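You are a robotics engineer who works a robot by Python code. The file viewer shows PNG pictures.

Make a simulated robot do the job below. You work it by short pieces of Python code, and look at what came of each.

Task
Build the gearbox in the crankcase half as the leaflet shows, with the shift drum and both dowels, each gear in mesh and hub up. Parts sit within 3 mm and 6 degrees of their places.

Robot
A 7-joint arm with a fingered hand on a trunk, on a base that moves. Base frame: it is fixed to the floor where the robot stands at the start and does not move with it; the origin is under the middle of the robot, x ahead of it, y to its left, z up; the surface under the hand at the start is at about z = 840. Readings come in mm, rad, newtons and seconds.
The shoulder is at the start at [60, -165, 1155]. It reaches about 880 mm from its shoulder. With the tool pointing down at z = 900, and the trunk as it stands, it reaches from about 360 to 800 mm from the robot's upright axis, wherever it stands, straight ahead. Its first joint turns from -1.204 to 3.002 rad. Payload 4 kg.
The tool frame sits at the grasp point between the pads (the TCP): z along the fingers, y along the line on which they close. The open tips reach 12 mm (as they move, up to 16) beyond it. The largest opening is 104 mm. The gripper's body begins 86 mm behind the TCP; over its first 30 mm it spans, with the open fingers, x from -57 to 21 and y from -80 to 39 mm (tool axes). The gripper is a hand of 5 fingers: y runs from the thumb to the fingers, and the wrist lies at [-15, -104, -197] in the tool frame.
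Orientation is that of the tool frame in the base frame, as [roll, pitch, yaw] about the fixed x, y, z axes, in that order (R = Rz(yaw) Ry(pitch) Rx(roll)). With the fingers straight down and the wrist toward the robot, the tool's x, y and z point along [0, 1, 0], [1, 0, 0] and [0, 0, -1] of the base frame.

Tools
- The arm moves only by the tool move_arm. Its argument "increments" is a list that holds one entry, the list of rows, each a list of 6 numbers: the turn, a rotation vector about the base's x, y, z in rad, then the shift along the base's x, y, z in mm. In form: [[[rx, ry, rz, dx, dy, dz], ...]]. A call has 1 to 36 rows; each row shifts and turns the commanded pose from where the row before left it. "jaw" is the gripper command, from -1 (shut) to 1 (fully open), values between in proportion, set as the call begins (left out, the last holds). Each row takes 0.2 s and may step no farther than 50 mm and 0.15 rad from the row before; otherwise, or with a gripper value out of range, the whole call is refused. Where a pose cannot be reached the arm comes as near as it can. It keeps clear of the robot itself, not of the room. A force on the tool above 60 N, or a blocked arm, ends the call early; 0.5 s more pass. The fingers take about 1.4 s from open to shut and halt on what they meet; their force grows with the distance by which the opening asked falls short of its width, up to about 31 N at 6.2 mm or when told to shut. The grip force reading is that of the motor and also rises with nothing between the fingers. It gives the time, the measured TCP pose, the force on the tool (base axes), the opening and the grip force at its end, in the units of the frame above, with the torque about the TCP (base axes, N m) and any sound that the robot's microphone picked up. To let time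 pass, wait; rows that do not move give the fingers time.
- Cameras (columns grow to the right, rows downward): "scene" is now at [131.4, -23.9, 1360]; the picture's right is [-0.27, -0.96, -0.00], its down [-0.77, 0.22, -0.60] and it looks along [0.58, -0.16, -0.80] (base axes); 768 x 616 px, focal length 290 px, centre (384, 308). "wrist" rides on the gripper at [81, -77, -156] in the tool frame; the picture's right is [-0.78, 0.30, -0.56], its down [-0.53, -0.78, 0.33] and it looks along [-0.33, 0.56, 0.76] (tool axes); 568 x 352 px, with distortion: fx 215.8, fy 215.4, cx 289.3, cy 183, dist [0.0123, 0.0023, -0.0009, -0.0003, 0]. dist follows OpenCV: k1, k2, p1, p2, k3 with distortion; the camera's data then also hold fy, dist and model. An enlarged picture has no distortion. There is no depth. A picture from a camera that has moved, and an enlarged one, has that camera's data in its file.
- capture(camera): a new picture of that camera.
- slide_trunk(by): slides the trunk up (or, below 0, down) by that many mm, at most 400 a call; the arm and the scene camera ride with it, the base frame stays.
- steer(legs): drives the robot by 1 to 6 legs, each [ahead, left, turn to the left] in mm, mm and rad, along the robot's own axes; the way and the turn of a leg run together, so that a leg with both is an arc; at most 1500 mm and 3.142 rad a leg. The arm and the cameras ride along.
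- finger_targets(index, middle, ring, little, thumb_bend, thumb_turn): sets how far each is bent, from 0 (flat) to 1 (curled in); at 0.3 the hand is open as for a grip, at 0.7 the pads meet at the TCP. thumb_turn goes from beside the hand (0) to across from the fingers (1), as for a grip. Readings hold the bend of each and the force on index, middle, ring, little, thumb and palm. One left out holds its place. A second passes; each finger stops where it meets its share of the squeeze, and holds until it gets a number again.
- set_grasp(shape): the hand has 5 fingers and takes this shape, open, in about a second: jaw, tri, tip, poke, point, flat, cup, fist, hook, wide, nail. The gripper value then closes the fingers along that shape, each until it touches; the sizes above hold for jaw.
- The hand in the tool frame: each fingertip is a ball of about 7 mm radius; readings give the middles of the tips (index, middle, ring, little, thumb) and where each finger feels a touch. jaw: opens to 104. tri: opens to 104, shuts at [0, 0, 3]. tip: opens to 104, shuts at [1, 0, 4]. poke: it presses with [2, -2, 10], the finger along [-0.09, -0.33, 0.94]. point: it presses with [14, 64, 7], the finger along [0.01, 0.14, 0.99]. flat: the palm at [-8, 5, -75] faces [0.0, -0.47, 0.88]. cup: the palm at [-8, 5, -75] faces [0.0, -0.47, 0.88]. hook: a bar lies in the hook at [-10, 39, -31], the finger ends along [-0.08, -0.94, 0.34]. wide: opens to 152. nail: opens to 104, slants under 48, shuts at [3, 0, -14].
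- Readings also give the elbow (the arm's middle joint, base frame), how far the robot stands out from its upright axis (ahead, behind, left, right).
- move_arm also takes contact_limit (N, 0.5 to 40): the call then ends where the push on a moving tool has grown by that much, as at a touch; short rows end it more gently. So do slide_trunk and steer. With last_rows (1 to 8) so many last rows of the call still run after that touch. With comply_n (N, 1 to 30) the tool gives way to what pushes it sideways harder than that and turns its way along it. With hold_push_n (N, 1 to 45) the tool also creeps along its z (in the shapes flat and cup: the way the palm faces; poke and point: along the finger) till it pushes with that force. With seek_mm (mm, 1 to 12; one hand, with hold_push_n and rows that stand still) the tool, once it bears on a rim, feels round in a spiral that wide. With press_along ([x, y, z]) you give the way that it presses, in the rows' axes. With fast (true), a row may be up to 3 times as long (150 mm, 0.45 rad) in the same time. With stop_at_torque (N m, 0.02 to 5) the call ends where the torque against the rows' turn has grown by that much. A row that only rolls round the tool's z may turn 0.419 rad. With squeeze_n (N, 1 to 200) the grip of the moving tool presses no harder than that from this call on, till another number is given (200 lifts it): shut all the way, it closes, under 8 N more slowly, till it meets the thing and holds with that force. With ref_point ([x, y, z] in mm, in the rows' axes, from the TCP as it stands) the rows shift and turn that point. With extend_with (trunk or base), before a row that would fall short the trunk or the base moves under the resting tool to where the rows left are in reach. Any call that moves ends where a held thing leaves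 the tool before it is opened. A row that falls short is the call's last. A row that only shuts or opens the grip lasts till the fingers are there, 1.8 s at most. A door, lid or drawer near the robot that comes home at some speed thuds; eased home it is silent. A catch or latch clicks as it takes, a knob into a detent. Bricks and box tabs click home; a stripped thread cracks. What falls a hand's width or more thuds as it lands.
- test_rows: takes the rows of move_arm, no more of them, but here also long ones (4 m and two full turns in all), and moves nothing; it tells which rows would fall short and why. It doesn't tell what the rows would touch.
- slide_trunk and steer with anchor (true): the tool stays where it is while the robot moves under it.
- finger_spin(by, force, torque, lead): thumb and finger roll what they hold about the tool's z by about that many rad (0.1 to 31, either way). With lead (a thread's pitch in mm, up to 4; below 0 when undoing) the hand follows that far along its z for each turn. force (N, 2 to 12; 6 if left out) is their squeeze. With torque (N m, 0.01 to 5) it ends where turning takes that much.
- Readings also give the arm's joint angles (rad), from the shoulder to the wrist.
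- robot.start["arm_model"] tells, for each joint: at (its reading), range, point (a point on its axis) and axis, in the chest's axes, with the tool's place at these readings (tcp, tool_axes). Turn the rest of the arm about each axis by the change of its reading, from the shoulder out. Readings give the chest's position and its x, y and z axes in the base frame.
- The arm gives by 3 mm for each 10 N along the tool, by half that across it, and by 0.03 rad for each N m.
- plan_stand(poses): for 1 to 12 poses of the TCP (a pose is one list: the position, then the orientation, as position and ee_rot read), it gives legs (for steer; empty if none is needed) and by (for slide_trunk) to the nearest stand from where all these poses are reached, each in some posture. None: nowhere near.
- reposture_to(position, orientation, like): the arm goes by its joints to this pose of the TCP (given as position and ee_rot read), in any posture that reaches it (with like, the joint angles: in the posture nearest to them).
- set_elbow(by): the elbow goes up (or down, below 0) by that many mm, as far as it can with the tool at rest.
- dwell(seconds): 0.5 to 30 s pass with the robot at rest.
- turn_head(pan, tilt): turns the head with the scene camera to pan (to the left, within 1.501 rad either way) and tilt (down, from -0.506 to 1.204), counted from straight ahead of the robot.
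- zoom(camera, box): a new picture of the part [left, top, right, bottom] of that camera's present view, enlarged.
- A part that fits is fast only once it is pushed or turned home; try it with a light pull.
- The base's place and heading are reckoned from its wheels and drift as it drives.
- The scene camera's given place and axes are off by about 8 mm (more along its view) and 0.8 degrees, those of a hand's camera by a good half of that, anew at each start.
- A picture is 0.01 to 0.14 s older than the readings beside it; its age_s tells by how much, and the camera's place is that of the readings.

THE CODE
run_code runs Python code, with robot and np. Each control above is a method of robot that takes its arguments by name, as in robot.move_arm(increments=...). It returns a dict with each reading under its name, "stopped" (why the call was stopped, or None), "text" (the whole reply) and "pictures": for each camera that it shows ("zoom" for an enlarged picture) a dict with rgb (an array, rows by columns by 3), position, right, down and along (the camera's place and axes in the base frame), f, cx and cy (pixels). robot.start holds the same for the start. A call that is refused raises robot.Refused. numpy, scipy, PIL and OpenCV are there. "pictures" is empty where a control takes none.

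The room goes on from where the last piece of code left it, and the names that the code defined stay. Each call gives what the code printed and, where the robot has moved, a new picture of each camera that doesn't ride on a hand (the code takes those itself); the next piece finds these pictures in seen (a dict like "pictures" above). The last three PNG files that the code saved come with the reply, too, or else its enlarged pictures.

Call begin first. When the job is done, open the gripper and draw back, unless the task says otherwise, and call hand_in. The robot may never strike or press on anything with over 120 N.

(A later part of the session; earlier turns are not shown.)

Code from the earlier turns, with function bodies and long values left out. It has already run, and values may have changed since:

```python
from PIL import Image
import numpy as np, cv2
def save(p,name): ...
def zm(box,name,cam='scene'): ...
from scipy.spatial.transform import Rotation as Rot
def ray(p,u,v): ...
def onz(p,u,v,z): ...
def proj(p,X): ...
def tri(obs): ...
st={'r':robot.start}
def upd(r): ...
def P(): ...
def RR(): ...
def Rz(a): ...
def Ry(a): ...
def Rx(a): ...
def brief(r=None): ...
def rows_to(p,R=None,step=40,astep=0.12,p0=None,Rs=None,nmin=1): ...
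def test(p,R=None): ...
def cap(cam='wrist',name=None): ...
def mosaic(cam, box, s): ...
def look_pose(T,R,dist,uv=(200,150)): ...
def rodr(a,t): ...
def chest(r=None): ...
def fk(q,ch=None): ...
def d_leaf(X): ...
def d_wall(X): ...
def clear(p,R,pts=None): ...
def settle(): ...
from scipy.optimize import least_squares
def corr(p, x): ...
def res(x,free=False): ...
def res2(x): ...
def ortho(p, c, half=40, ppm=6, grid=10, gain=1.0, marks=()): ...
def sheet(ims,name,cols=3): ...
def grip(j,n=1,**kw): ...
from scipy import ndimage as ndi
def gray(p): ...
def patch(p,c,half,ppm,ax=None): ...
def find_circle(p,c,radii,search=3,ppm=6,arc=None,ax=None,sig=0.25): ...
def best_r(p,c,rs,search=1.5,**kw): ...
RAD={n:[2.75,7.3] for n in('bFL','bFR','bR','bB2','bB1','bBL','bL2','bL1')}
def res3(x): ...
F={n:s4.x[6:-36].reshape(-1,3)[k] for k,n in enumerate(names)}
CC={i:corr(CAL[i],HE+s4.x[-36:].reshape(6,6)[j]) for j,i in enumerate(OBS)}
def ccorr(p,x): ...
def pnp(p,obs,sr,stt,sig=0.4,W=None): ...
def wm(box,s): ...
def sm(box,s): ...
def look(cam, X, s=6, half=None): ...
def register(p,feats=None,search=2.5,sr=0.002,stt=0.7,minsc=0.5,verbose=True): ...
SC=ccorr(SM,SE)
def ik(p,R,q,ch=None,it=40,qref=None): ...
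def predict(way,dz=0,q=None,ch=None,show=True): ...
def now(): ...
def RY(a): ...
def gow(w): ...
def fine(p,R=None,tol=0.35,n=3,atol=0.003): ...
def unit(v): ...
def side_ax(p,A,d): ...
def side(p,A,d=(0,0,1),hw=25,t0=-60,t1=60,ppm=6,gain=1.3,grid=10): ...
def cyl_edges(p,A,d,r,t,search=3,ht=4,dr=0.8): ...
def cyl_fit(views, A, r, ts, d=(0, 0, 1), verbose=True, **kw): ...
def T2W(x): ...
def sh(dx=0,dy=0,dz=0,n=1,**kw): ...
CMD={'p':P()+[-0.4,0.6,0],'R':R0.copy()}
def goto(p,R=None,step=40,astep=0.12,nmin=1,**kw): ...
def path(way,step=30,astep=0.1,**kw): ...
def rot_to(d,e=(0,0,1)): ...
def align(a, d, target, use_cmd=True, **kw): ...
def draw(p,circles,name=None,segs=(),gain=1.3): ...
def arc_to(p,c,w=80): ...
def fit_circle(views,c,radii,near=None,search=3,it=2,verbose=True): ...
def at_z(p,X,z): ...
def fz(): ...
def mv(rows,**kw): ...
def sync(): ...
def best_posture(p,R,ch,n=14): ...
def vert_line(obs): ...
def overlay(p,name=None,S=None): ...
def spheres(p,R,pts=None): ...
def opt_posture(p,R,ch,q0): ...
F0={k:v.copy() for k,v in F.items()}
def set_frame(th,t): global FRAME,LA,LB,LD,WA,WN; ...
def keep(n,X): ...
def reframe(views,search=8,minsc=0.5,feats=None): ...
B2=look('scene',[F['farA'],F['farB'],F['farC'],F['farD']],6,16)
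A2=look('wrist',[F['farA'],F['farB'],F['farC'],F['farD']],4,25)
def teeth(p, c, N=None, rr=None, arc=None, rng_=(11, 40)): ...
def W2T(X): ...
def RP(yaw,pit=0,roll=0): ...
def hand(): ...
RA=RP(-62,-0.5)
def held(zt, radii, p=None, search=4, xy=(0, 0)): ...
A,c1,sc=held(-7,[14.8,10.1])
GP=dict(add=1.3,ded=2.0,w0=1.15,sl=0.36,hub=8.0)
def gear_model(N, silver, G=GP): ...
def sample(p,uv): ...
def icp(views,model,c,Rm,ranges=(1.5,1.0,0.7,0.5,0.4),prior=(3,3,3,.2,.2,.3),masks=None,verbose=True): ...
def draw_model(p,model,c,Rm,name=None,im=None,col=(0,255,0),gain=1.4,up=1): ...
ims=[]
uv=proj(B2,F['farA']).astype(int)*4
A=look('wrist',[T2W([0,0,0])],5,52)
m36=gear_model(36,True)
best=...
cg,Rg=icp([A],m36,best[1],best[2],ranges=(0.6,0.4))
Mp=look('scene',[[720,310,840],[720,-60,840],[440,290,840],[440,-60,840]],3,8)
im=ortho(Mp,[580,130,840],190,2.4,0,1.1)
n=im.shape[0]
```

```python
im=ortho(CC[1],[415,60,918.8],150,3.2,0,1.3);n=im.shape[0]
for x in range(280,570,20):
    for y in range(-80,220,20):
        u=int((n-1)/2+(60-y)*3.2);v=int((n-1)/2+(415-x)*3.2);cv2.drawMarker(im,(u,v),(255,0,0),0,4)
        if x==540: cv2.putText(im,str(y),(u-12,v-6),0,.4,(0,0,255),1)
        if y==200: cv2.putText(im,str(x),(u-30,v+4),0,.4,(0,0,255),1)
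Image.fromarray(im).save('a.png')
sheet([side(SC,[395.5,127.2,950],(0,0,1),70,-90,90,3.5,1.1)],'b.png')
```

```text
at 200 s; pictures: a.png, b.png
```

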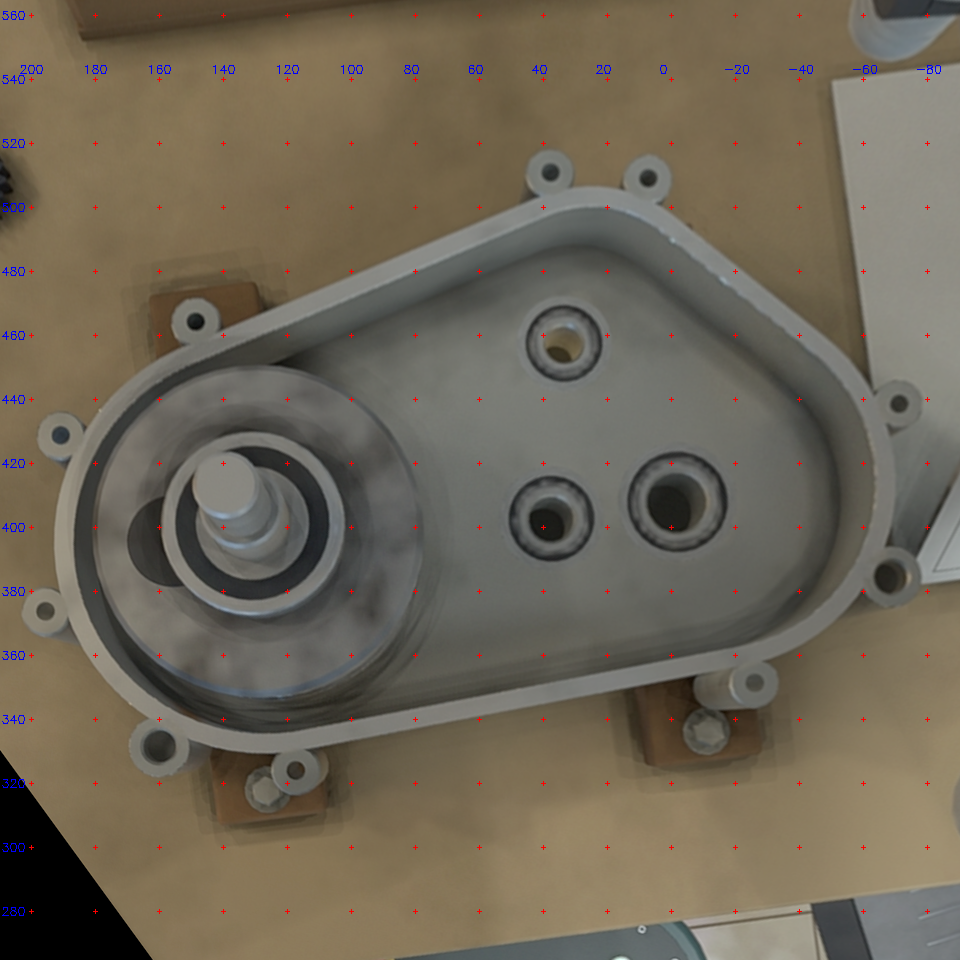

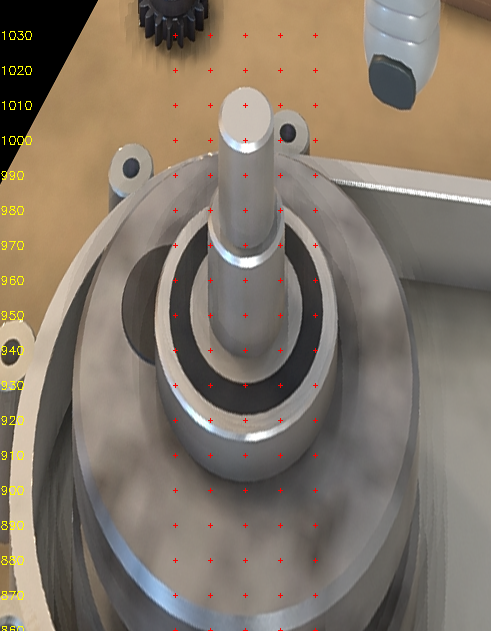

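```python
RIM0=np.array([(333,125),(337,100),(345,55),(352,15),(358,-20),(364,-36),(376,-52),(392,-63),(410,-67),(428,-65),(445,-56),(460,-41),(480,-15),(497,4),(503,20),(502,36),(488,70),(470,115),(455,148),(442,170),(422,185),(396,190),(370,184),(350,169),(337,147),(333,125)],float)
RIM0=np.vstack([np.linspace(RIM0[i],RIM0[i+1],8,endpoint=False) for i in range(len(RIM0)-1)])
def toF(xy):
    th,t=FRAME;c=F0['hout'];xy=np.atleast_2d(xy);return (c+(np.c_[xy,np.zeros(len(xy))]-c)@Rz(np.degrees(th)).T+t)[:,:2]
CYL={'web':(395.5,127.2,51,938),'cbrg':(395.5,127.2,26,952),'cshaft':(395.5,127.2,11,1007),'out':(413.7,-8.6,10,981),'in':(631,174.4,7.5,978),'drum':(651.8,16,17,943),'dk1':(541.5,247.5,17,858)}
for n in RAD:
    if n[0] in 'bd': CYL[n]=(F0[n][0],F0[n][1],7.4 if n[0]=='b' else 9.4,919)
for k,y in enumerate(np.linspace(180,5,8)): CYL['stand%d'%k]=(630.2+(180-y)*0.131,y,33,866)
def hand_spheres(yt=None,yth=None):
    tips=np.array(st['r']['fingertips']);yt=tips[:2,1].mean() if yt is None else yt;yth=(tips[4,1] if yth is None else yth)
    S=[]
    for x in(9,-9):
        pip=np.array([x*0.9-2,33+0.52*yt,-36]);tip=np.array([x,yt,4]);dip=tip+0.45*(pip-tip)+[0,1.5,0]
        S+=[[*tip,8],[*dip,9],[*pip,10.5],[x-4,0.5*(pip[1]+35),-58,12]]
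    tip=np.array([0,yth,2.7]);base=np.array([0,-45,-78])
    for t,r in[(0,9),(0.2,10.5),(0.4,11.5),(0.62,16),(0.95,25)]: S.append([*(tip+(base-tip)*t+[0,-np.sin(np.pi*t)*max(0,(55+yth))*0.22,0]),r])
    return np.vstack([S,[[-28,25,-40,12],[-44,20,-48,11],[-26,6,-45,9],[-40,3,-52,9],[-25,-6,-60,8],[-37,-7,-66,8],[5,30,-80,16],[-38,25,-85,18],[-15,-15,-108,33],[-15,-55,-130,34],[-15,-80,-165,35],[84,-80,-162,26],[45,-80,-162,18]]])
def near(p,R,HSx=None,skip=(),k=3):
    H=hand_spheres() if HSx is None else HSx;X=np.array(p)+H[:,:3]@R.T;r=H[:,3];out=[]
    def dc(xy,rad,top):
        h=np.maximum(np.linalg.norm(X[:,None,:2]-xy[None],axis=2).min(1)-rad,0);d=np.hypot(h,np.maximum(X[:,2]-top,0))-r;i=d.argmin();return round(float(d[i]),1),int(i)
    for n,(x,y,rad,top) in CYL.items():
        if n not in skip: out.append((*dc(toF([x,y]),rad,top),n))
    out.append((*dc(toF(RIM0),3,919),'rim'));d=d_leaf(X)-r;out.append((round(float(d.min()),1),int(d.argmin()),'leaf'));d=d_wall(X)-r;out.append((round(float(d.min()),1),int(d.argmin()),'wall'))
    return sorted(out)[:k]
HS=hand_spheres(45,-45)
overlay(A,'a.png',np.c_[T2W(hand_spheres()[:,:3]),hand_spheres()[:,3]][:19])
for nm,xy in[('S5',(566,75)),('S3',(552,168))]:
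    for yaw in(-75,-60,-45,-30): print(nm,yaw,near([*xy,851],RP(yaw),HS))
predict([([694,-167,1000],RA),([600,0,1010],RP(-62)),([566,75,1000],RP(-62)),([566,75,852],RP(-62))]);
predict([([552,168,1000],RP(-55)),([552,168,852],RP(-55))]);
```

```text
S5 -75 [(2.0, 14, 'bB1'), (9.0, 24, 'in'), (15.6, 14, 'rim')]
S5 -60 [(8.1, 1, 'stand6'), (8.7, 1, 'stand5'), (10.1, 14, 'bB1')]
S5 -45 [(-3.5, 1, 'stand5'), (1.0, 1, 'stand6'), (6.9, 1, 'stand4')]
S5 -30 [(-9.0, 1, 'stand5'), (-6.1, 1, 'stand4'), (1.1, 1, 'stand6')]
S3 -75 [(7.7, 9, 'dk1'), (21.2, 1, 'stand2'), (24.7, 0, 'stand1')]
S3 -60 [(8.9, 1, 'stand2'), (12.7, 1, 'stand1'), (13.6, 9, 'dk1')]
S3 -45 [(-0.2, 1, 'stand1'), (0.1, 1, 'stand2'), (12.2, 0, 'stand0')]
S3 -30 [(-9.0, 1, 'stand1'), (-2.1, 1, 'stand2'), (-0.6, 1, 'stand0')]
  to [ 694 -167 1000] err 0.0 q [ 1.5   0.42 -2.15  1.94 -2.14  1.64 -0.37] elbow [ 626. -353. 1364.] min clear leaf,wall [40. 45.]
  to [ 600    0 1010] err 0.0 q [ 1.35 -0.04 -1.99  1.83 -1.96  1.89 -0.08] elbow [ 639. -199. 1316.] min clear leaf,wall [40. 54.]
  to [ 566   75 1000] err 0.0 q [ 1.27 -0.27 -1.98  1.64 -1.93  1.93 -0.05] elbow [ 617. -124. 1294.] min clear leaf,wall [ 53. 119.]
  to [566  75 852] err 0.0 q [ 1.01 -0.34 -2.22  1.25 -2.11  1.67 -0.15] elbow [ 571. -103. 1220.] min clear leaf,wall [ 44. 135.]
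  to [ 552  168 1000] err 31.5 q [ 1.18 -0.39 -1.91  1.47 -2.07  1.92 -0.25] elbow [ 592.  -86. 1273.] min clear leaf,wall [31. 52.]
  to [552 168 852] err 25.9 q [ 0.75 -0.39 -1.93  1.09 -2.54  1.8  -0.45] elbow [ 514.  -86. 1166.] min clear leaf,wall [  3. 150.]
at 200 s; pictures: a.png
```

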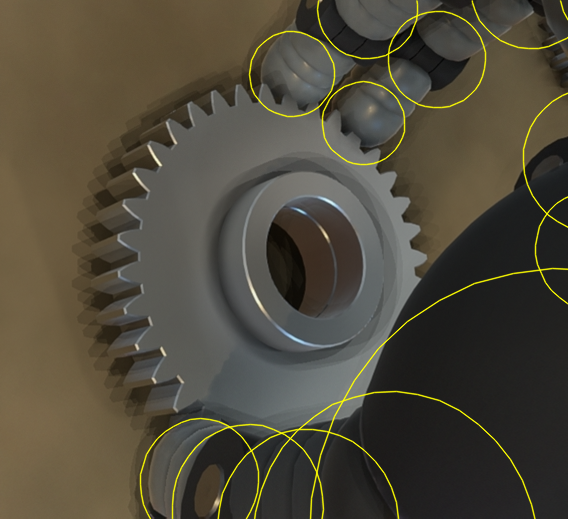

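```python
GH=dict(c=W2T(cg),R=RR().T@Rg,m=m36)
def gear_in_hand(verbose=True,s=5,ranges=(1.5,1.0,0.6,0.4)):
    A=look('wrist',[T2W([0,0,0])],s,52);cg,Rg=icp([A],GH['m'],T2W(GH['c']),RR()@GH['R'],ranges=ranges,verbose=False)
    GH['c']=W2T(cg);GH['R']=RR().T@Rg
    if verbose: print('in hand',GH['c'],'tilt(tool)',np.degrees(GH['R'][:2,2]).round(1),'world',cg,np.degrees(Rg[:2,2]).round(1),'inl',round(icp.last[3],2))
    return A,cg,Rg
way=[([694,-167,1030],RA),([670,-60,1060],RP(-50)),([655,15,1060],RP(-35))]
predict(way)
path(way[:1],step=12);now();path(way[1:],step=15);settle();now();print(fz());hand();A,cg,Rg=gear_in_hand();save(A,'a.png')
```

```text
to [ 694 -167 1030] err 0.0 q [ 1.56  0.44 -2.12  1.99 -2.09  1.68 -0.39] elbow [ 625. -360. 1383.] min clear leaf,wall [40. 45.]
  to [ 670  -60 1060] err 0.0 q [ 1.57  0.19 -2.02  1.98 -2.02  1.75 -0.41] elbow [ 647. -277. 1388.] min clear leaf,wall [87. 52.]
  to [ 655   15 1060] err 0.0 q [ 1.57  0.01 -2.01  1.92 -2.08  1.72 -0.53] elbow [ 650. -216. 1387.] min clear leaf,wall [93. 80.]
q [1.557, 0.442, -2.112, 1.997, -2.093, 1.688, -0.384] elbow [623.7, -361.2, 1381.1] clear [87. 47.]
q [1.566, 0.014, -2.002, 1.93, -2.072, 1.723, -0.534] elbow [650.8, -216.7, 1384.1] clear [106.  82.]
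[-0.02  0.24 -2.39]
  w 58.7 F 11.7 [5.0, 6.3, 0.0, 0.1, 12.3, 0.0] tips [[9.8, 34.8, 4.5], [-9.0, 36.7, 3.3], [0.4, -37.8, 2.7]] touch [[9.8, 30.7, 4.0], [-8.1, 31.9, 4.2], None, None, [-0.2, -34.2, 3.1]]
in hand [-3.15  0.52  3.46] tilt(tool) [-0.4  0.4] world [ 654.08   11.04 1057.64] [ 0.5 -0.7] inl 0.63
at 208 s; pictures: scene, a.png
```

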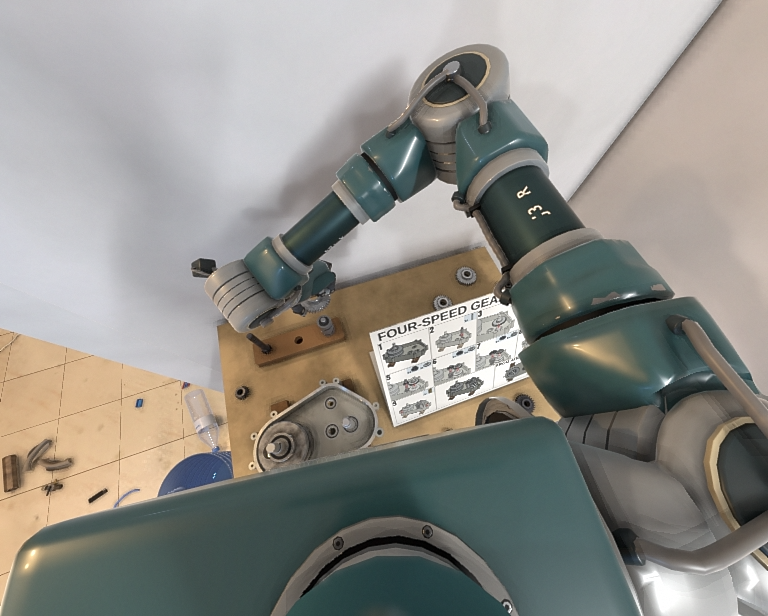

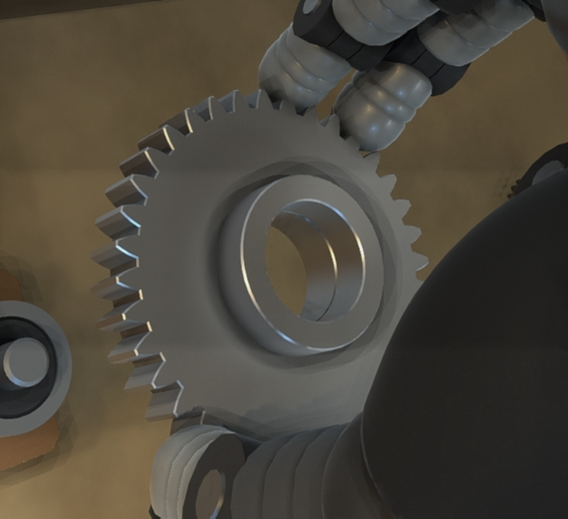

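```python
r=upd(robot.steer(legs=[[-235,0,0]]));print(r['stopped'],r['robot x, y, heading']);sync();print(fz());hand();now()
upd(robot.turn_head(pan=0.05,tilt=1.0))
A,cg,Rg=gear_in_hand();save(A,'a.png')
A=look('wrist',[F[n] for n in('hin','hdr','bBL','bB1','bB2','bFL','dL','bL1','bL2')],3,15);reframe([A]);draw(A,[(F[n],RAD[n][0]) for n in RAD]+[(F['sout'],6)],'b.png');
```

```text
None [17.6, -66.9, -0.004]
[ 0.35  0.24 -2.57]
  w 58.7 F 11.7 [5.1, 6.3, 0.0, 0.0, 12.3, 0.1] tips [[9.8, 34.8, 4.5], [-9.0, 36.7, 3.3], [0.4, -37.8, 2.7]] touch [[9.2, 31.2, 4.0], [-7.8, 31.3, 3.9], None, None, [0.1, -33.2, 3.3]]
q [1.566, 0.014, -2.0, 1.929, -2.07, 1.723, -0.536] elbow [416.7, -217.5, 1386.5] clear [ 76. 314.]
in hand [-3.13  0.94  2.77] tilt(tool) [-0.5  0.4] world [ 419.74   11.41 1058.83] [ 0.5 -0.8] inl 0.64
frame [-0.65 -1.2  -2.05] n 6 res [0.1 0.1 0.2 0.3 0.2 0.1]
at 213 s; pictures: scene, a.png, b.png
```

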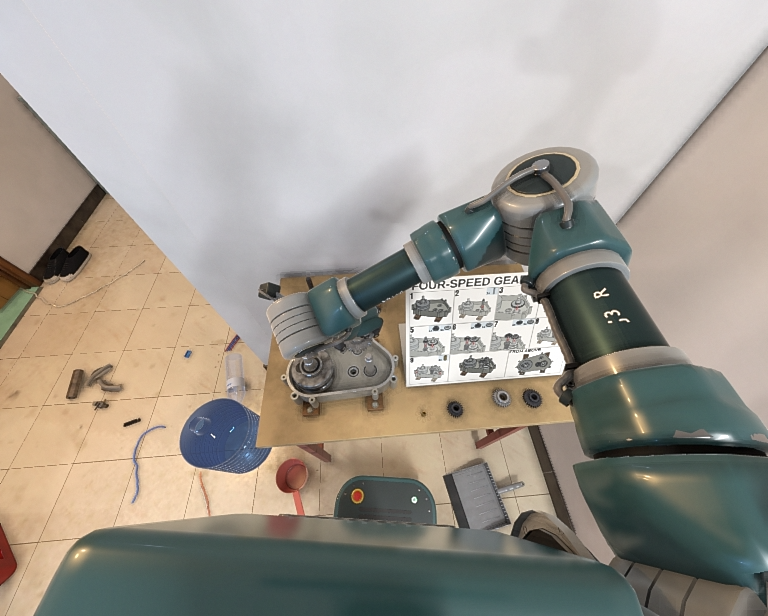

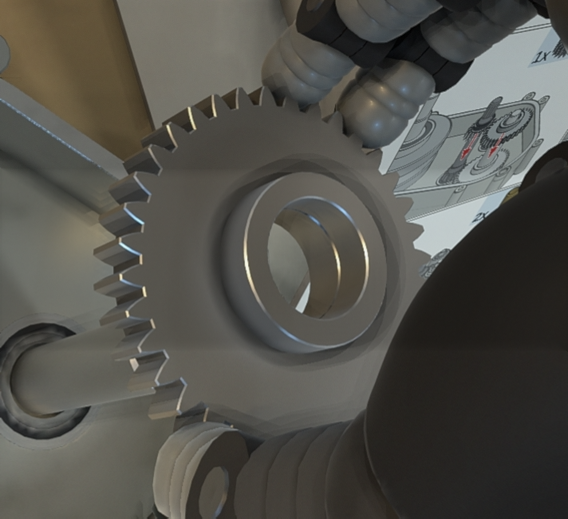

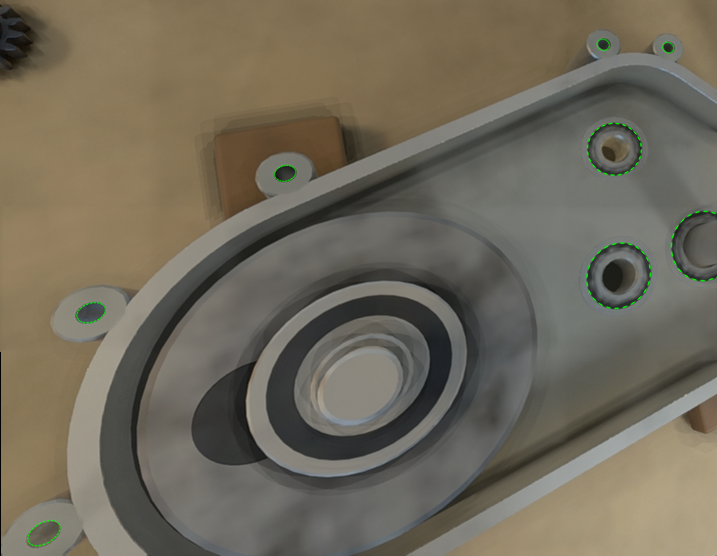

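```python
def gear_target(X,yaw):
    # TCP pose that puts the held gear's face centre at X, level, with the hand at about this yaw
    R=RP(yaw);R=rot_to(R@GH['R'][:,2])@R;return np.array(X)-R@GH['c'],R
so_=F['sout']
for dz in(0,-150):
    predict([gear_target([*so_[:2],1000],-35),gear_target([*so_[:2],910],-35)],dz)
for yaw in(-50,-35,-20):
    for z in(915,910,905): print(yaw,z,near(*gear_target([*so_[:2],z],yaw),hand_spheres(41,-43),k=4))
```

```text
to [ 413.87   -7.37 1002.74] err 0.0 q [ 1.47  0.02 -2.12  1.9  -2.19  1.66 -0.49] elbow [ 413. -223. 1354.] min clear leaf,wall [ 48. 316.]
  to [413.87  -7.37 912.74] err 0.0 q [ 1.3  -0.03 -2.25  1.7  -2.32  1.55 -0.47] elbow [ 400. -205. 1296.] min clear leaf,wall [ 38. 322.]
  to [ 413.87   -7.37 1002.74] err 0.0 q [ 1.73  0.11 -1.85  2.08 -1.91  1.82 -0.58] elbow [ 413. -249. 1295.] min clear leaf,wall [ 48. 316.]
  to [413.87  -7.37 912.74] err 0.0 q [ 1.58  0.06 -2.02  2.   -2.09  1.73 -0.52] elbow [ 416. -234. 1240.] min clear leaf,wall [ 38. 322.]
-50 915 [(3.6, 0, 'rim'), (3.6, 15, 'out'), (10.9, 5, 'bR'), (31.5, 6, 'leaf')]
-50 910 [(0.1, 1, 'rim'), (3.6, 15, 'out'), (8.0, 5, 'bR'), (31.5, 6, 'leaf')]
-50 905 [(-3.8, 1, 'rim'), (3.1, 21, 'out'), (6.3, 5, 'bR'), (28.1, 13, 'dR')]
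-35 915 [(3.7, 15, 'out'), (4.0, 4, 'rim'), (19.0, 5, 'bR'), (36.9, 8, 'bFR')]
-35 910 [(0.4, 5, 'rim'), (3.7, 15, 'out'), (17.0, 5, 'bR'), (34.8, 14, 'dR')]
-35 905 [(-3.3, 5, 'rim'), (3.1, 21, 'out'), (15.9, 5, 'bR'), (30.3, 14, 'dR')]
-20 915 [(3.7, 15, 'out'), (5.3, 4, 'rim'), (25.4, 8, 'bFR'), (29.4, 4, 'bR')]
-20 910 [(1.4, 5, 'rim'), (3.7, 15, 'out'), (24.3, 9, 'bFR'), (28.7, 5, 'bR')]
-20 905 [(-1.9, 5, 'rim'), (3.1, 21, 'out'), (23.7, 9, 'bFR'), (27.0, 13, 'bR')]
at 213 s; pictures: none, as the robot has not moved
```

```python
p,R=gear_target([*so_[:2],1030],-25);goto(p,R,step=15);p,R=gear_target([*so_[:2],1006],-25);goto(p,R,step=10);settle()
A=look('wrist',[T2W([0,0,0]),F['hin'],F['hdr'],F['hout']],4.5,40);Ar=register(A,['hin','hdr','hout'],minsc=0.7)
B=look('scene',[T2W([0,0,0]),F['hin'],F['hdr'],F['bFR'],F['dR'],F['bR']],6,12);Br=register(B,['hin','hdr','bFR','dR','bR'])
cg,Rg=icp([Ar],GH['m'],T2W(GH['c']),RR()@GH['R']);print(cg-so_)
cg,Rg=icp([Ar,Br],GH['m'],cg,Rg);print(cg-so_)
draw_model(Ar,GH['m'],cg,Rg,'a.png',im=draw(Ar,[(so_,6)]));draw_model(Br,GH['m'],cg,Rg,'b.png',im=draw(Br,[(so_,6)]));
```

```text
hin [0.29 0.45] 0.85
   hdr [0.35 0.51] 0.87
   hout [0.33 0.49] 0.63
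  reg [-0.62  0.72  0.04] [0.19 0.23 0.2 ] rms px 0.07
   hin [-0.71  0.84] 0.04
   hdr [ 0.14 -2.09] 0.04
   bFR [-0.51  1.3 ] 0.51
   dR [-0.64  1.14] 0.51
   bR [-0.8   1.16] 0.59
  reg [ 0.67  1.06 -1.49] [ 0.24 -0.06 -0.06] rms px 0.17
  fit c [ 412.61  -10.32 1006.07] tilt deg [-0.8 -0.7] phase 34.76 inl 256 / 408
[-0.24  0.19 24.89]
  fit c [ 412.66  -10.45 1005.89] tilt deg [-0.7 -0.6] phase 34.76 inl 323 / 816
[-0.19  0.05 24.71]
at 215 s; pictures: scene, a.png, b.png
```

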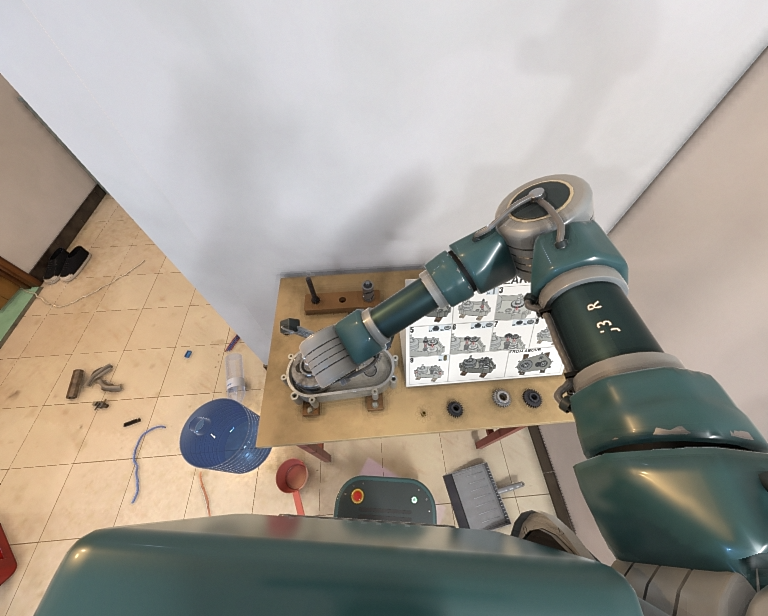

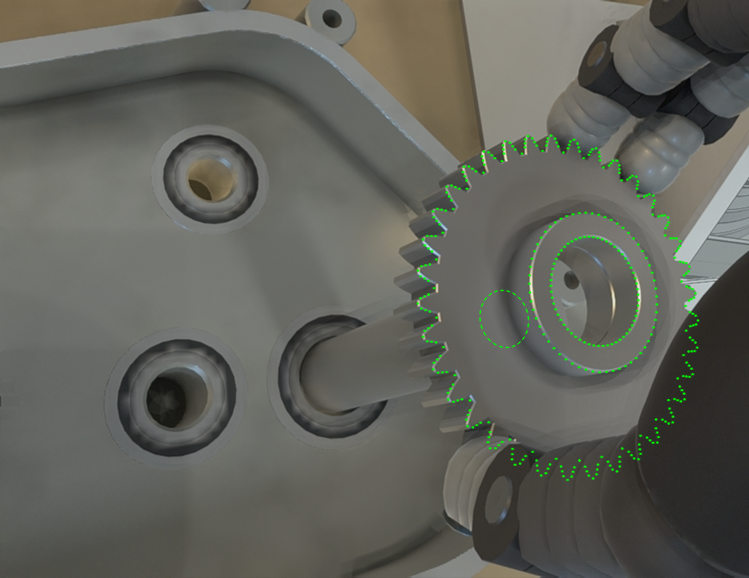

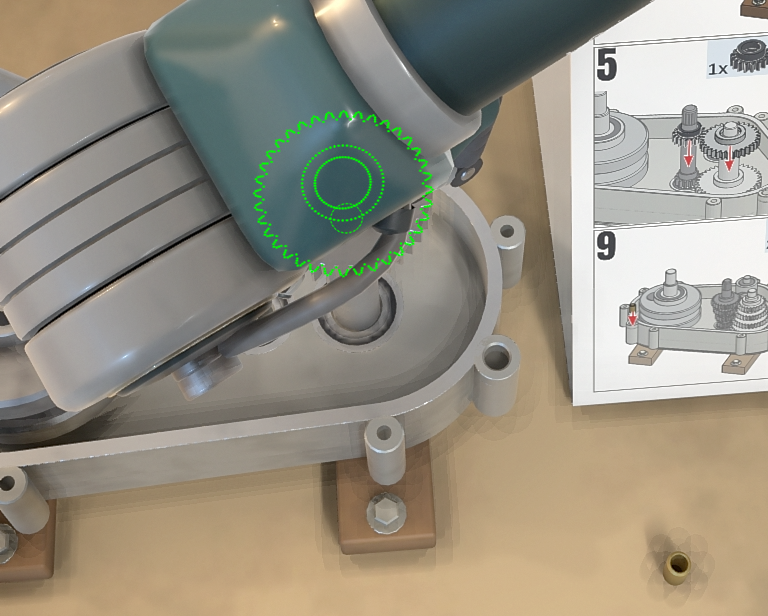

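```python
def correct(cg,Rg,target,**kw):
    # shift the commanded pose so that the measured part goes to target and becomes level
    Q=rot_to(Rg[:,2]);p=np.array(target)+Q@(P()-cg);return goto(p,Q@RR(),**kw)
correct(cg,Rg,[*so_[:2],982],step=4,contact_limit=3);print(P(),fz())
A=look('wrist',[T2W([0,0,0]),F['hin'],F['hdr'],F['hout']],4.5,40);Ar=register(A,['hin','hdr'],minsc=0.7)
cg,Rg=icp([Ar],GH['m'],T2W(GH['c']),RR()@GH['R']);print(cg-so_)
t_,sc=find_circle(Ar,so_,[6,7],2.5);print('shaft top',t_-so_,sc)
draw_model(Ar,GH['m'],cg,Rg,'a.png',im=draw(Ar,[(so_,6)]));
```

```text
STOP/SHORT: stopped in row 6: the force on the tool changed by as much as was asked; the commanded pose now lies on the row's line, as far along as the tool got 4.2 0.007
[410.6  -5.  986.6] [-5.53  1.98  3.44]
   hin [ 1.33 -0.48] 0.71
   hdr [ 2.11 -0.43] 0.77
  reg [-2.55 -0.54 -0.02] [-0.8   1.1   1.13] rms px 0.43
  fit c [411.16  -9.47 982.81] tilt deg [1.6 0.5] phase 35.8 inl 64 / 408
[-1.69  1.04  1.63]
shaft top [ 2.5  -1.57  0.  ] 0.3518368601799011
at 218 s; pictures: scene, a.png
```

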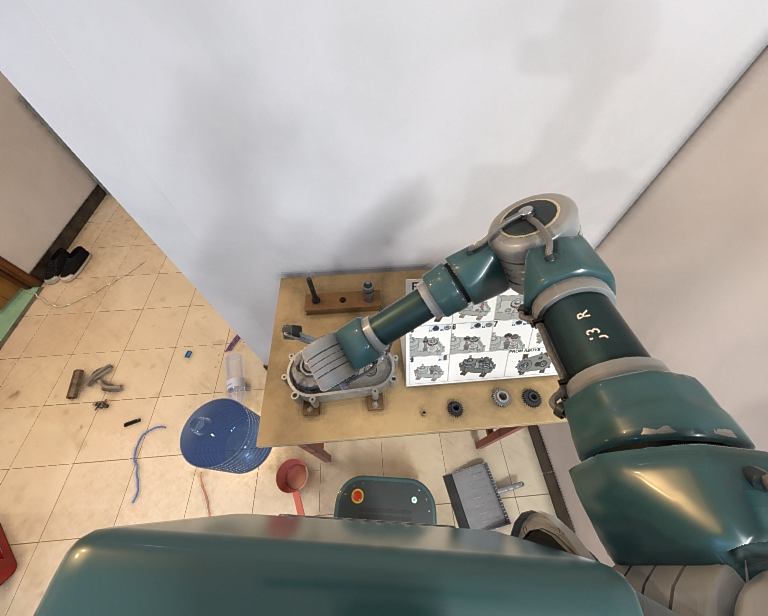

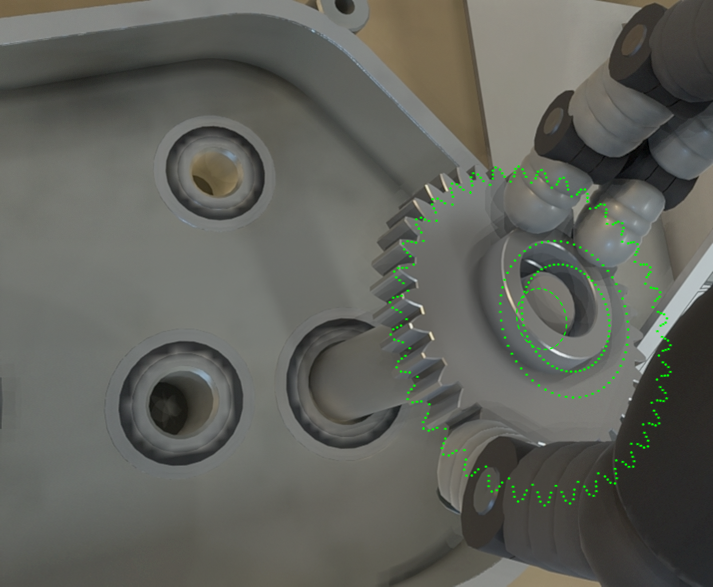

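```python
hand();print(st['r']['ft_torque'],CMD['p'])
A=look('wrist',[T2W([0,0,8])],6,45);save(A,'b.png')
best=None;R=RR()
for t1 in(10,18,26):
  for t2 in(-10,0,10):
    for ph in(0,3.3,6.6):
        R1=Rot.from_rotvec(R[:,0]*np.radians(t1)).as_matrix()@Rot.from_rotvec(R[:,1]*np.radians(t2)).as_matrix()@Rz(ph)
        hc=onz(Ar,556,294,987);cg,Rg=icp([A],m36,hc-8*R1[:,2],R1,ranges=(2,1.2,.6),verbose=False,prior=(5,5,5,.3,.3,.3))
        if best is None or icp.last[3]>best[0]: best=(icp.last[3],cg,Rg)
cg,Rg=icp([A],m36,best[1],best[2],ranges=(0.6,0.4));print(cg-so_,W2T(cg));draw_model(A,m36,cg,Rg,'a.png',up=1.5);
```

```text
w 39.5 F 11.7 [1.6, 5.8, 0.0, 0.0, 11.4, 0.1] tips [[8.9, 22.9, 3.3], [-8.8, 24.4, 2.9], [1.4, -30.1, 2.7]] touch [[7.0, 18.4, 7.0], [-7.0, 21.9, 9.0], None, None, [0.5, -25.2, 4.3]]
[-0.09, -0.01, 0.0] [410.6  -5.  986.6]
  fit c [416.62 -12.04 974.18] tilt deg [ 13.6 -14.5] phase 3.88 inl 90 / 408
[ 3.77 -1.53 -7.  ] [-3.32  8.1  12.82]
at 218 s; pictures: b.png, a.png
```

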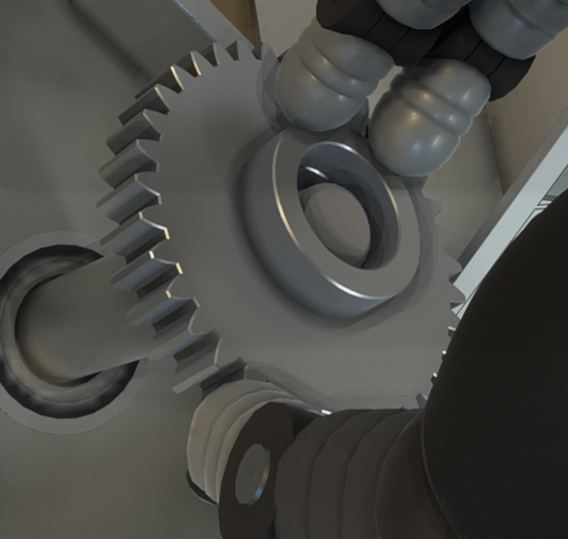

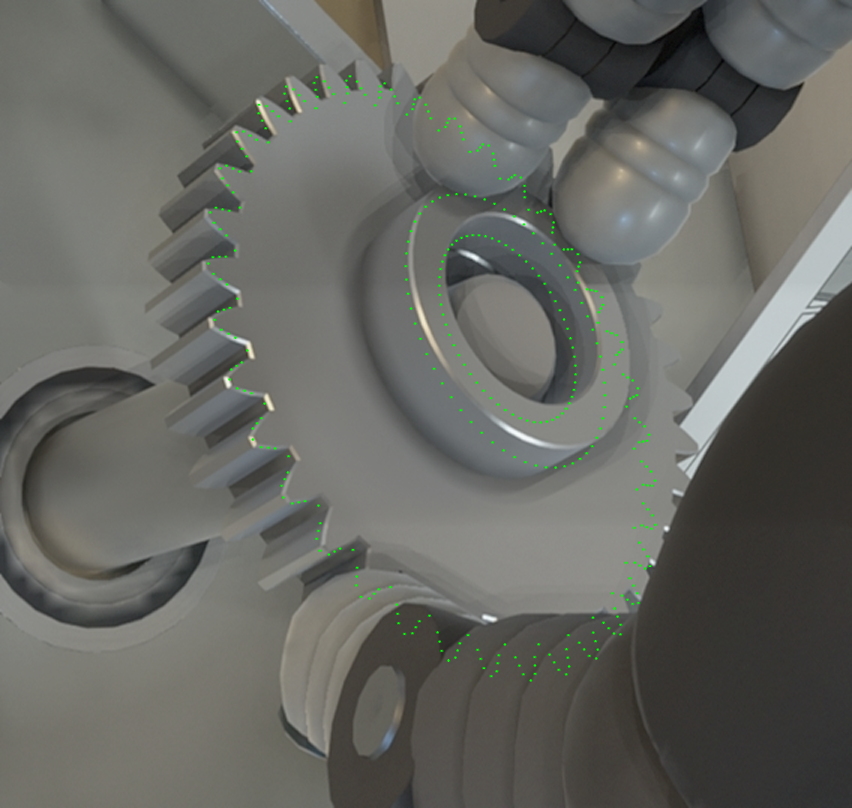

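```python
r=upd(robot.finger_targets(index=0.34,middle=0.34));print(r['text']);print(P(),fz());hand()
A=look('wrist',[T2W([0,5,8])],5,52);save(A,'b.png')
```

```text
time: 219.5
position: [412.9, -6.6, 986.0]
ee_rot: [3.137, 0.029, 1.133]
ft_force: [-1.5, 0.8, 0.9]
mean force: [-2.78, 1.43, 1.4]
ft_torque: [0.03, 0.03, -0.02]
grip_width: 62.1
gripper_force: 1.5
shape: fingers
bend: [0.42, 0.4, 1.0, 1.0, 0.49, 1.0]
finger forces: [0.1, 0.0, 0.0, 0.1, 2.7, 0.0]
fingertips: [[9.2, 42.9, 4.6], [-7.5, 44.0, 4.9], [-24.7, -3.7, -65.4], [-35.7, -5.8, -69.3], [1.1, -33.3, 3.0]]
touch: [-, -, -, -, [0.5, -27.5, 4.8]]
joint angles: [1.424, 0.052, -2.147, 1.915, -2.328, 1.625, -0.63]
elbow: [408.9, -230.0, 1341.8]
trunk travel left (down, up): [-894.0, 16.0]
robot x, y, heading: [17.6, -66.9, -0.004]
stands out: [467.0, 240.0, 240.0, 241.0]
chest position: [17.1, -65.4, 1398.9]
chest axes: [[1.0, -0.0015, -0.0021], [0.0015, 1.0, 0.0006], [0.0021, -0.0006, 1.0]]
head pan, tilt: [0.051, 0.998]
[412.9  -6.6 986. ] [-1.9   1.61  0.6 ]
  w 66.5 F 1.0 [0.0, 0.0, 0.0, 0.0, 2.6, 0.1] tips [[10.1, 47.6, 4.8], [-7.6, 52.6, 3.7], [1.1, -33.3, 3.0]] touch [None, None, None, None, [-0.3, -27.9, 5.1]]
at 220 s; pictures: scene, b.png
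```

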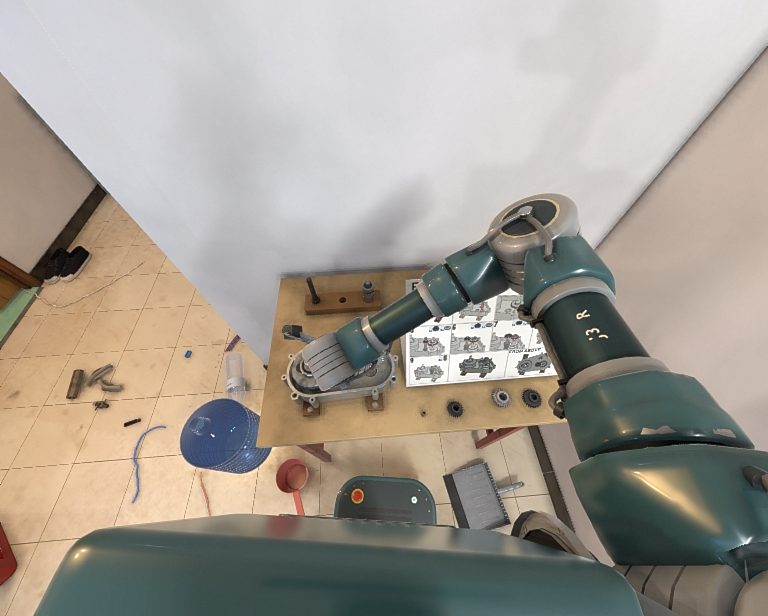

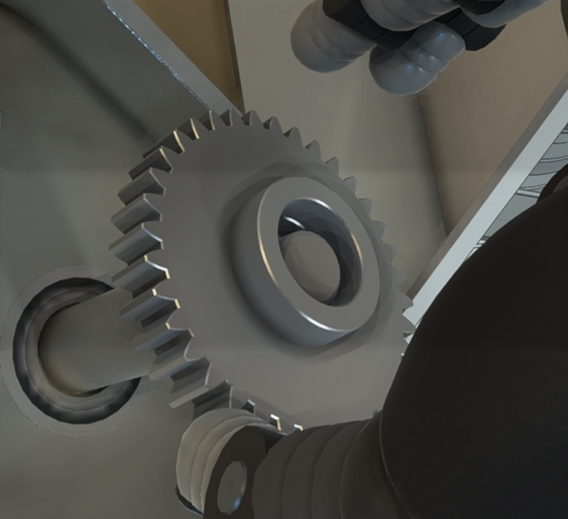

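```python
def edge_score(p,model,c,Rm,sel=None):
    pts,tan,kind=model
    if sel is not None: pts,tan=pts[sel],tan[sel]
    X=c+pts@Rm.T;uv=proj(p,X);t2=proj(p,X+0.3*tan@Rm.T)-uv;t2/=np.linalg.norm(t2,axis=1)[:,None];n2=np.c_[-t2[:,1],t2[:,0]]
    d=np.linalg.norm(sample(p,uv+1.3*n2)-sample(p,uv-1.3*n2),axis=1);return (d/(d+0.15)).mean()
def best_phase(p,model,c,Rm,N):
    phs=np.linspace(0,360/N,24,endpoint=False);s=[edge_score(p,model,c,Rm@Rz(a),model[2]==0) for a in phs];return Rm@Rz(phs[int(np.argmax(s))])
def circ_from_pts(p,groups,c,d):
    # groups: (pixel list, radius, height over the face)
    def f(x):
        n=unit([x[3],x[4],1]);r=[]
        for px,rad,h in groups:
            C=x[:3]+n*h
            for u,v in px:
                o,e=ray(p,u,v);X=o+e*((C-o)@n)/(e@n);r.append(np.linalg.norm(X-C)-rad)
        return r
    s=least_squares(f,np.r_[c,d[0]/d[2],d[1]/d[2]]);print(np.round(s.fun,1));return s.x[:3],rot_to([0,0,1],[s.x[3],s.x[4],1])
c1,R1=circ_from_pts(A,[([(258,222),(293,177),(345,198),(379,272),(342,331),(283,296)],14.8,8),([(278,228),(303,197),(362,268),(337,306)],10.15,8),([(251,111),(210,111),(318,143),(377,199),(412,304),(163,147),(160,262)],32.8,0)],so_,[.2,-.1,1])
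R1=best_phase(A,m36,c1,R1,36);cg,Rg=icp([A],m36,c1,R1,ranges=(0.8,0.5,0.4));print(cg-so_,W2T(cg),np.degrees(RR().T@Rg[:,2]));draw_model(A,m36,cg,Rg,'a.png',up=1.5);
for s_ in(-1,1):
    e=RR()[:,1]*s_;e=unit(e-Rg[:,2]*(e@Rg[:,2]));print(W2T(cg+32.8*e),W2T(cg+32.8*e-10*Rg[:,2]))
```

```text
[ 0.4 -0.1  0.3 -0.   0.4  0.5  0.4  0.4  0.1  0.4 -0.3  0.5 -1.1  1.1 -0.3  0.8 -1.7]
  fit c [416.62 -12.68 974.56] tilt deg [12.  -8.6] phase 4.34 inl 294 / 408
[ 3.77 -2.17 -6.62] [-3.55  5.98 11.57] [ -4.31  14.78 -55.19]
[ -4.21 -25.71   3.14] [ -3.46 -28.29  12.77]
[-2.89 37.67 20.01] [-2.14 35.09 29.64]
at 220 s; pictures: a.png
```

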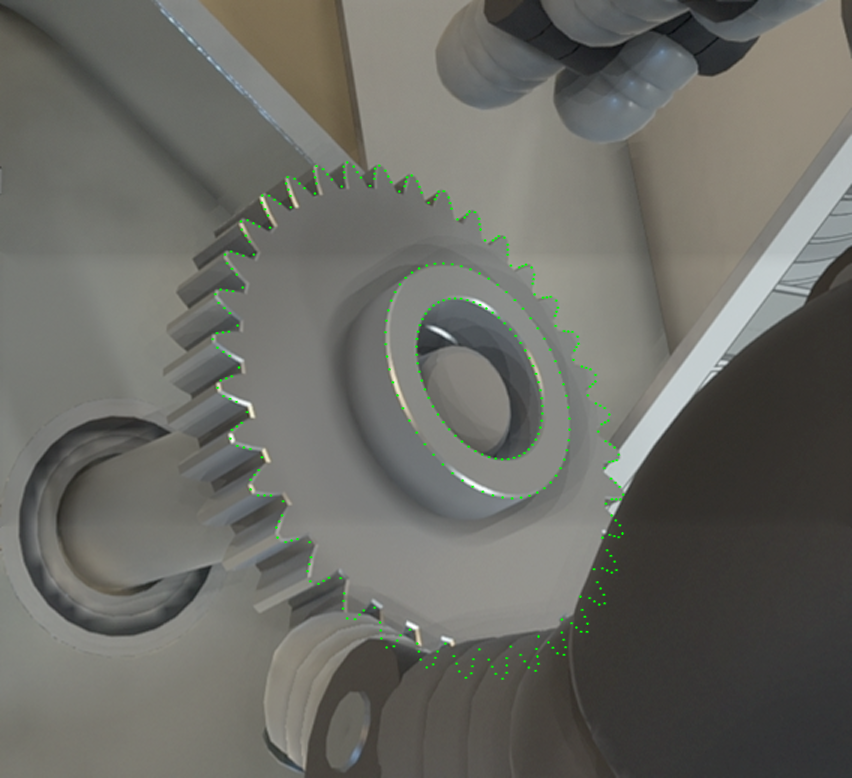

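```python
sync()
def pivot(pt_tool,axis_tool,deg,shift=(0,0,0),**kw):
    R=CMD['R'];X=CMD['p']+R@np.array(pt_tool,float);Q=Rot.from_rotvec(R@np.array(axis_tool,float)*np.radians(deg)).as_matrix()
    return X+Q@(CMD['p']-X)+shift,Q@R
p,R=pivot([0,-33,3],[1,0,0],16,(0,0,-4));print(p,(R@[0,50,4]+p),near(p,R,skip=('out',)));predict([(p,R)])
GH.update(c=W2T(cg),R=RR().T@Rg)
for k in range(2):
    p,R=pivot([0,-33,3],[1,0,0],6,(0,0,-1.8));goto(p,R,nmin=4);print(P(),fz());hand()
    A=look('wrist',[T2W([0,5,8])],5,52);cg,Rg=icp([A],m36,cg,Rg,ranges=(2,1.2,0.6,0.4));print(cg-so_,W2T(cg),np.degrees(RR().T@Rg[:,2]))
    draw_model(A,m36,cg,Rg,'ab'[k]+'.png')
```

```text
[412.32  -6.67 972.79] [454.71 -27.07 955.39] [(29.5, 4, 'rim'), (39.6, 6, 'leaf'), (41.1, 4, 'bR')]
  to [412.32  -6.67 972.79] err 0.0 q [ 1.41  0.19 -2.07  1.85 -2.18  1.38 -0.84] elbow [ 405. -277. 1337.] min clear leaf,wall [ 41. 312.]
[413.1  -5.8 980.7] [-2.36  0.98  1.12]
  w 71.8 F 1.2 [0.0, 0.0, 0.1, 0.0, 3.2, 0.0] tips [[9.9, 53.0, 5.0], [-7.6, 52.6, 3.7], [0.7, -34.1, 3.3]] touch [None, None, None, None, [0.0, -28.6, 4.0]]
  fit c [415.91 -12.65 973.43] tilt deg [10.  -7.5] phase 3.99 inl 277 / 408
[ 3.05 -2.14 -7.75] [-5.13  6.2   6.71] [ -4.17   6.39 -56.79]
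[411.4  -7.  975.3] [-2.32  1.66  0.74]
  w 72.4 F 1.7 [0.0, 0.0, 0.0, 0.0, 3.4, 0.0] tips [[9.9, 53.0, 5.0], [-7.6, 52.6, 3.7], [0.7, -34.1, 3.3]] touch [None, None, None, None, [0.2, -28.6, 3.2]]
  fit c [414.81 -11.85 972.  ] tilt deg [10.  -4.1] phase 5.55 inl 262 / 408
[ 1.96 -1.34 -9.18] [-2.84  5.74  2.26] [ -1.33  -1.09 -57.27]
at 224 s; pictures: scene, a.png, b.png
```

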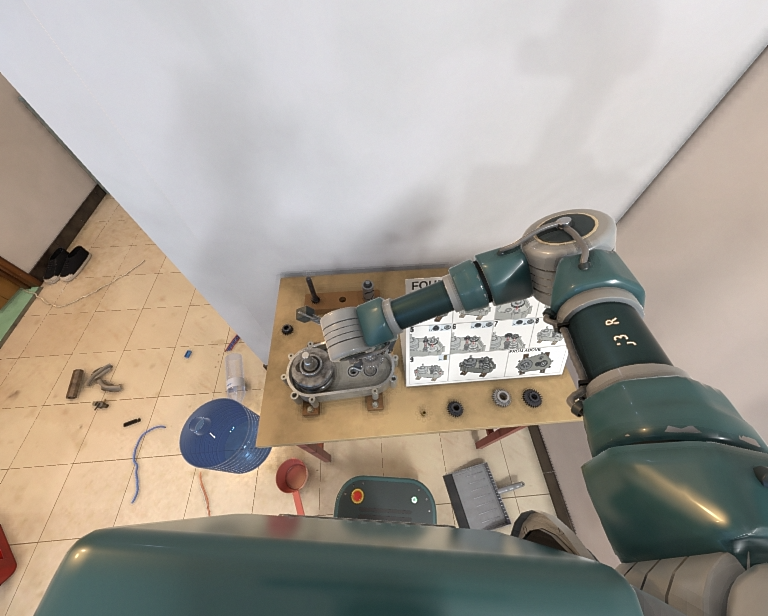

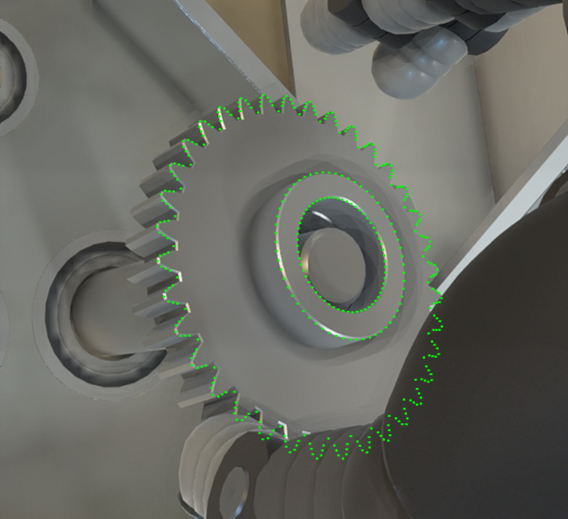

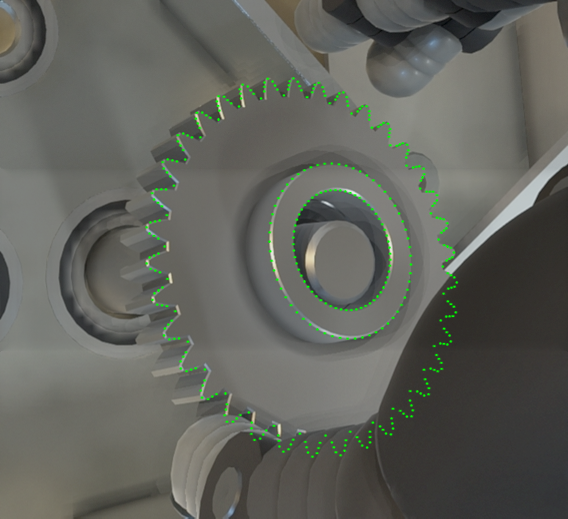

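```python
p,R=pivot([0,-33,3],[1,0,0],2,(0,0,-2.0));goto(p,R,nmin=3);print(P(),fz());hand()
A=look('wrist',[T2W([0,5,3])],5,52);cg,Rg=icp([A],m36,cg,Rg,ranges=(2,1.2,0.6,0.4));print(cg-so_,W2T(cg),np.degrees(RR().T@Rg[:,2]))
if icp.last[3]>0.4:
    grip(-1,squeeze_n=10);print(P(),fz(),st['r']['shape']);hand()
    A=look('wrist',[T2W([0,5,3])],5,52);cg,Rg=icp([A],m36,cg,Rg,ranges=(2,1.2,0.6,0.4));print(cg-so_,W2T(cg),np.degrees(RR().T@Rg[:,2]))
draw_model(A,m36,cg,Rg,'a.png');
```

```text
[412.2  -6.3 971.2] [-2.48  1.84  1.2 ]
  w 72.4 F 1.9 [0.1, 0.0, 0.0, 0.0, 3.3, 0.1] tips [[9.9, 53.0, 5.0], [-7.6, 52.6, 3.7], [0.7, -34.1, 3.3]] touch [None, None, None, None, [0.7, -27.9, 3.3]]
  fit c [415.31 -12.12 972.22] tilt deg [ 8.1 -3.3] phase 5.7 inl 253 / 408
[ 2.46 -1.61 -8.96] [-4.05  5.01 -2.26] [ -1.42  -5.29 -57.03]
[413.2  -7.8 971.4] [-0.31  0.09 -0.34] tri
  w 60.4 F 0.1 [0.0, 0.0, 0.0, 0.0, 0.0, 0.1] tips [[9.0, 33.8, 4.3], [-9.0, 24.9, 3.6], [-1.4, -43.9, 2.8]] touch [None, None, None, None, None]
  fit c [415.78 -13.56 969.23] tilt deg [ 7.3 -0.2] phase 5.49 inl 66 / 408
[  2.93  -3.06 -11.95] [-4.34  5.53  1.  ] [  1.07  -7.34 -56.81]
at 228 s; pictures: scene, a.png
```

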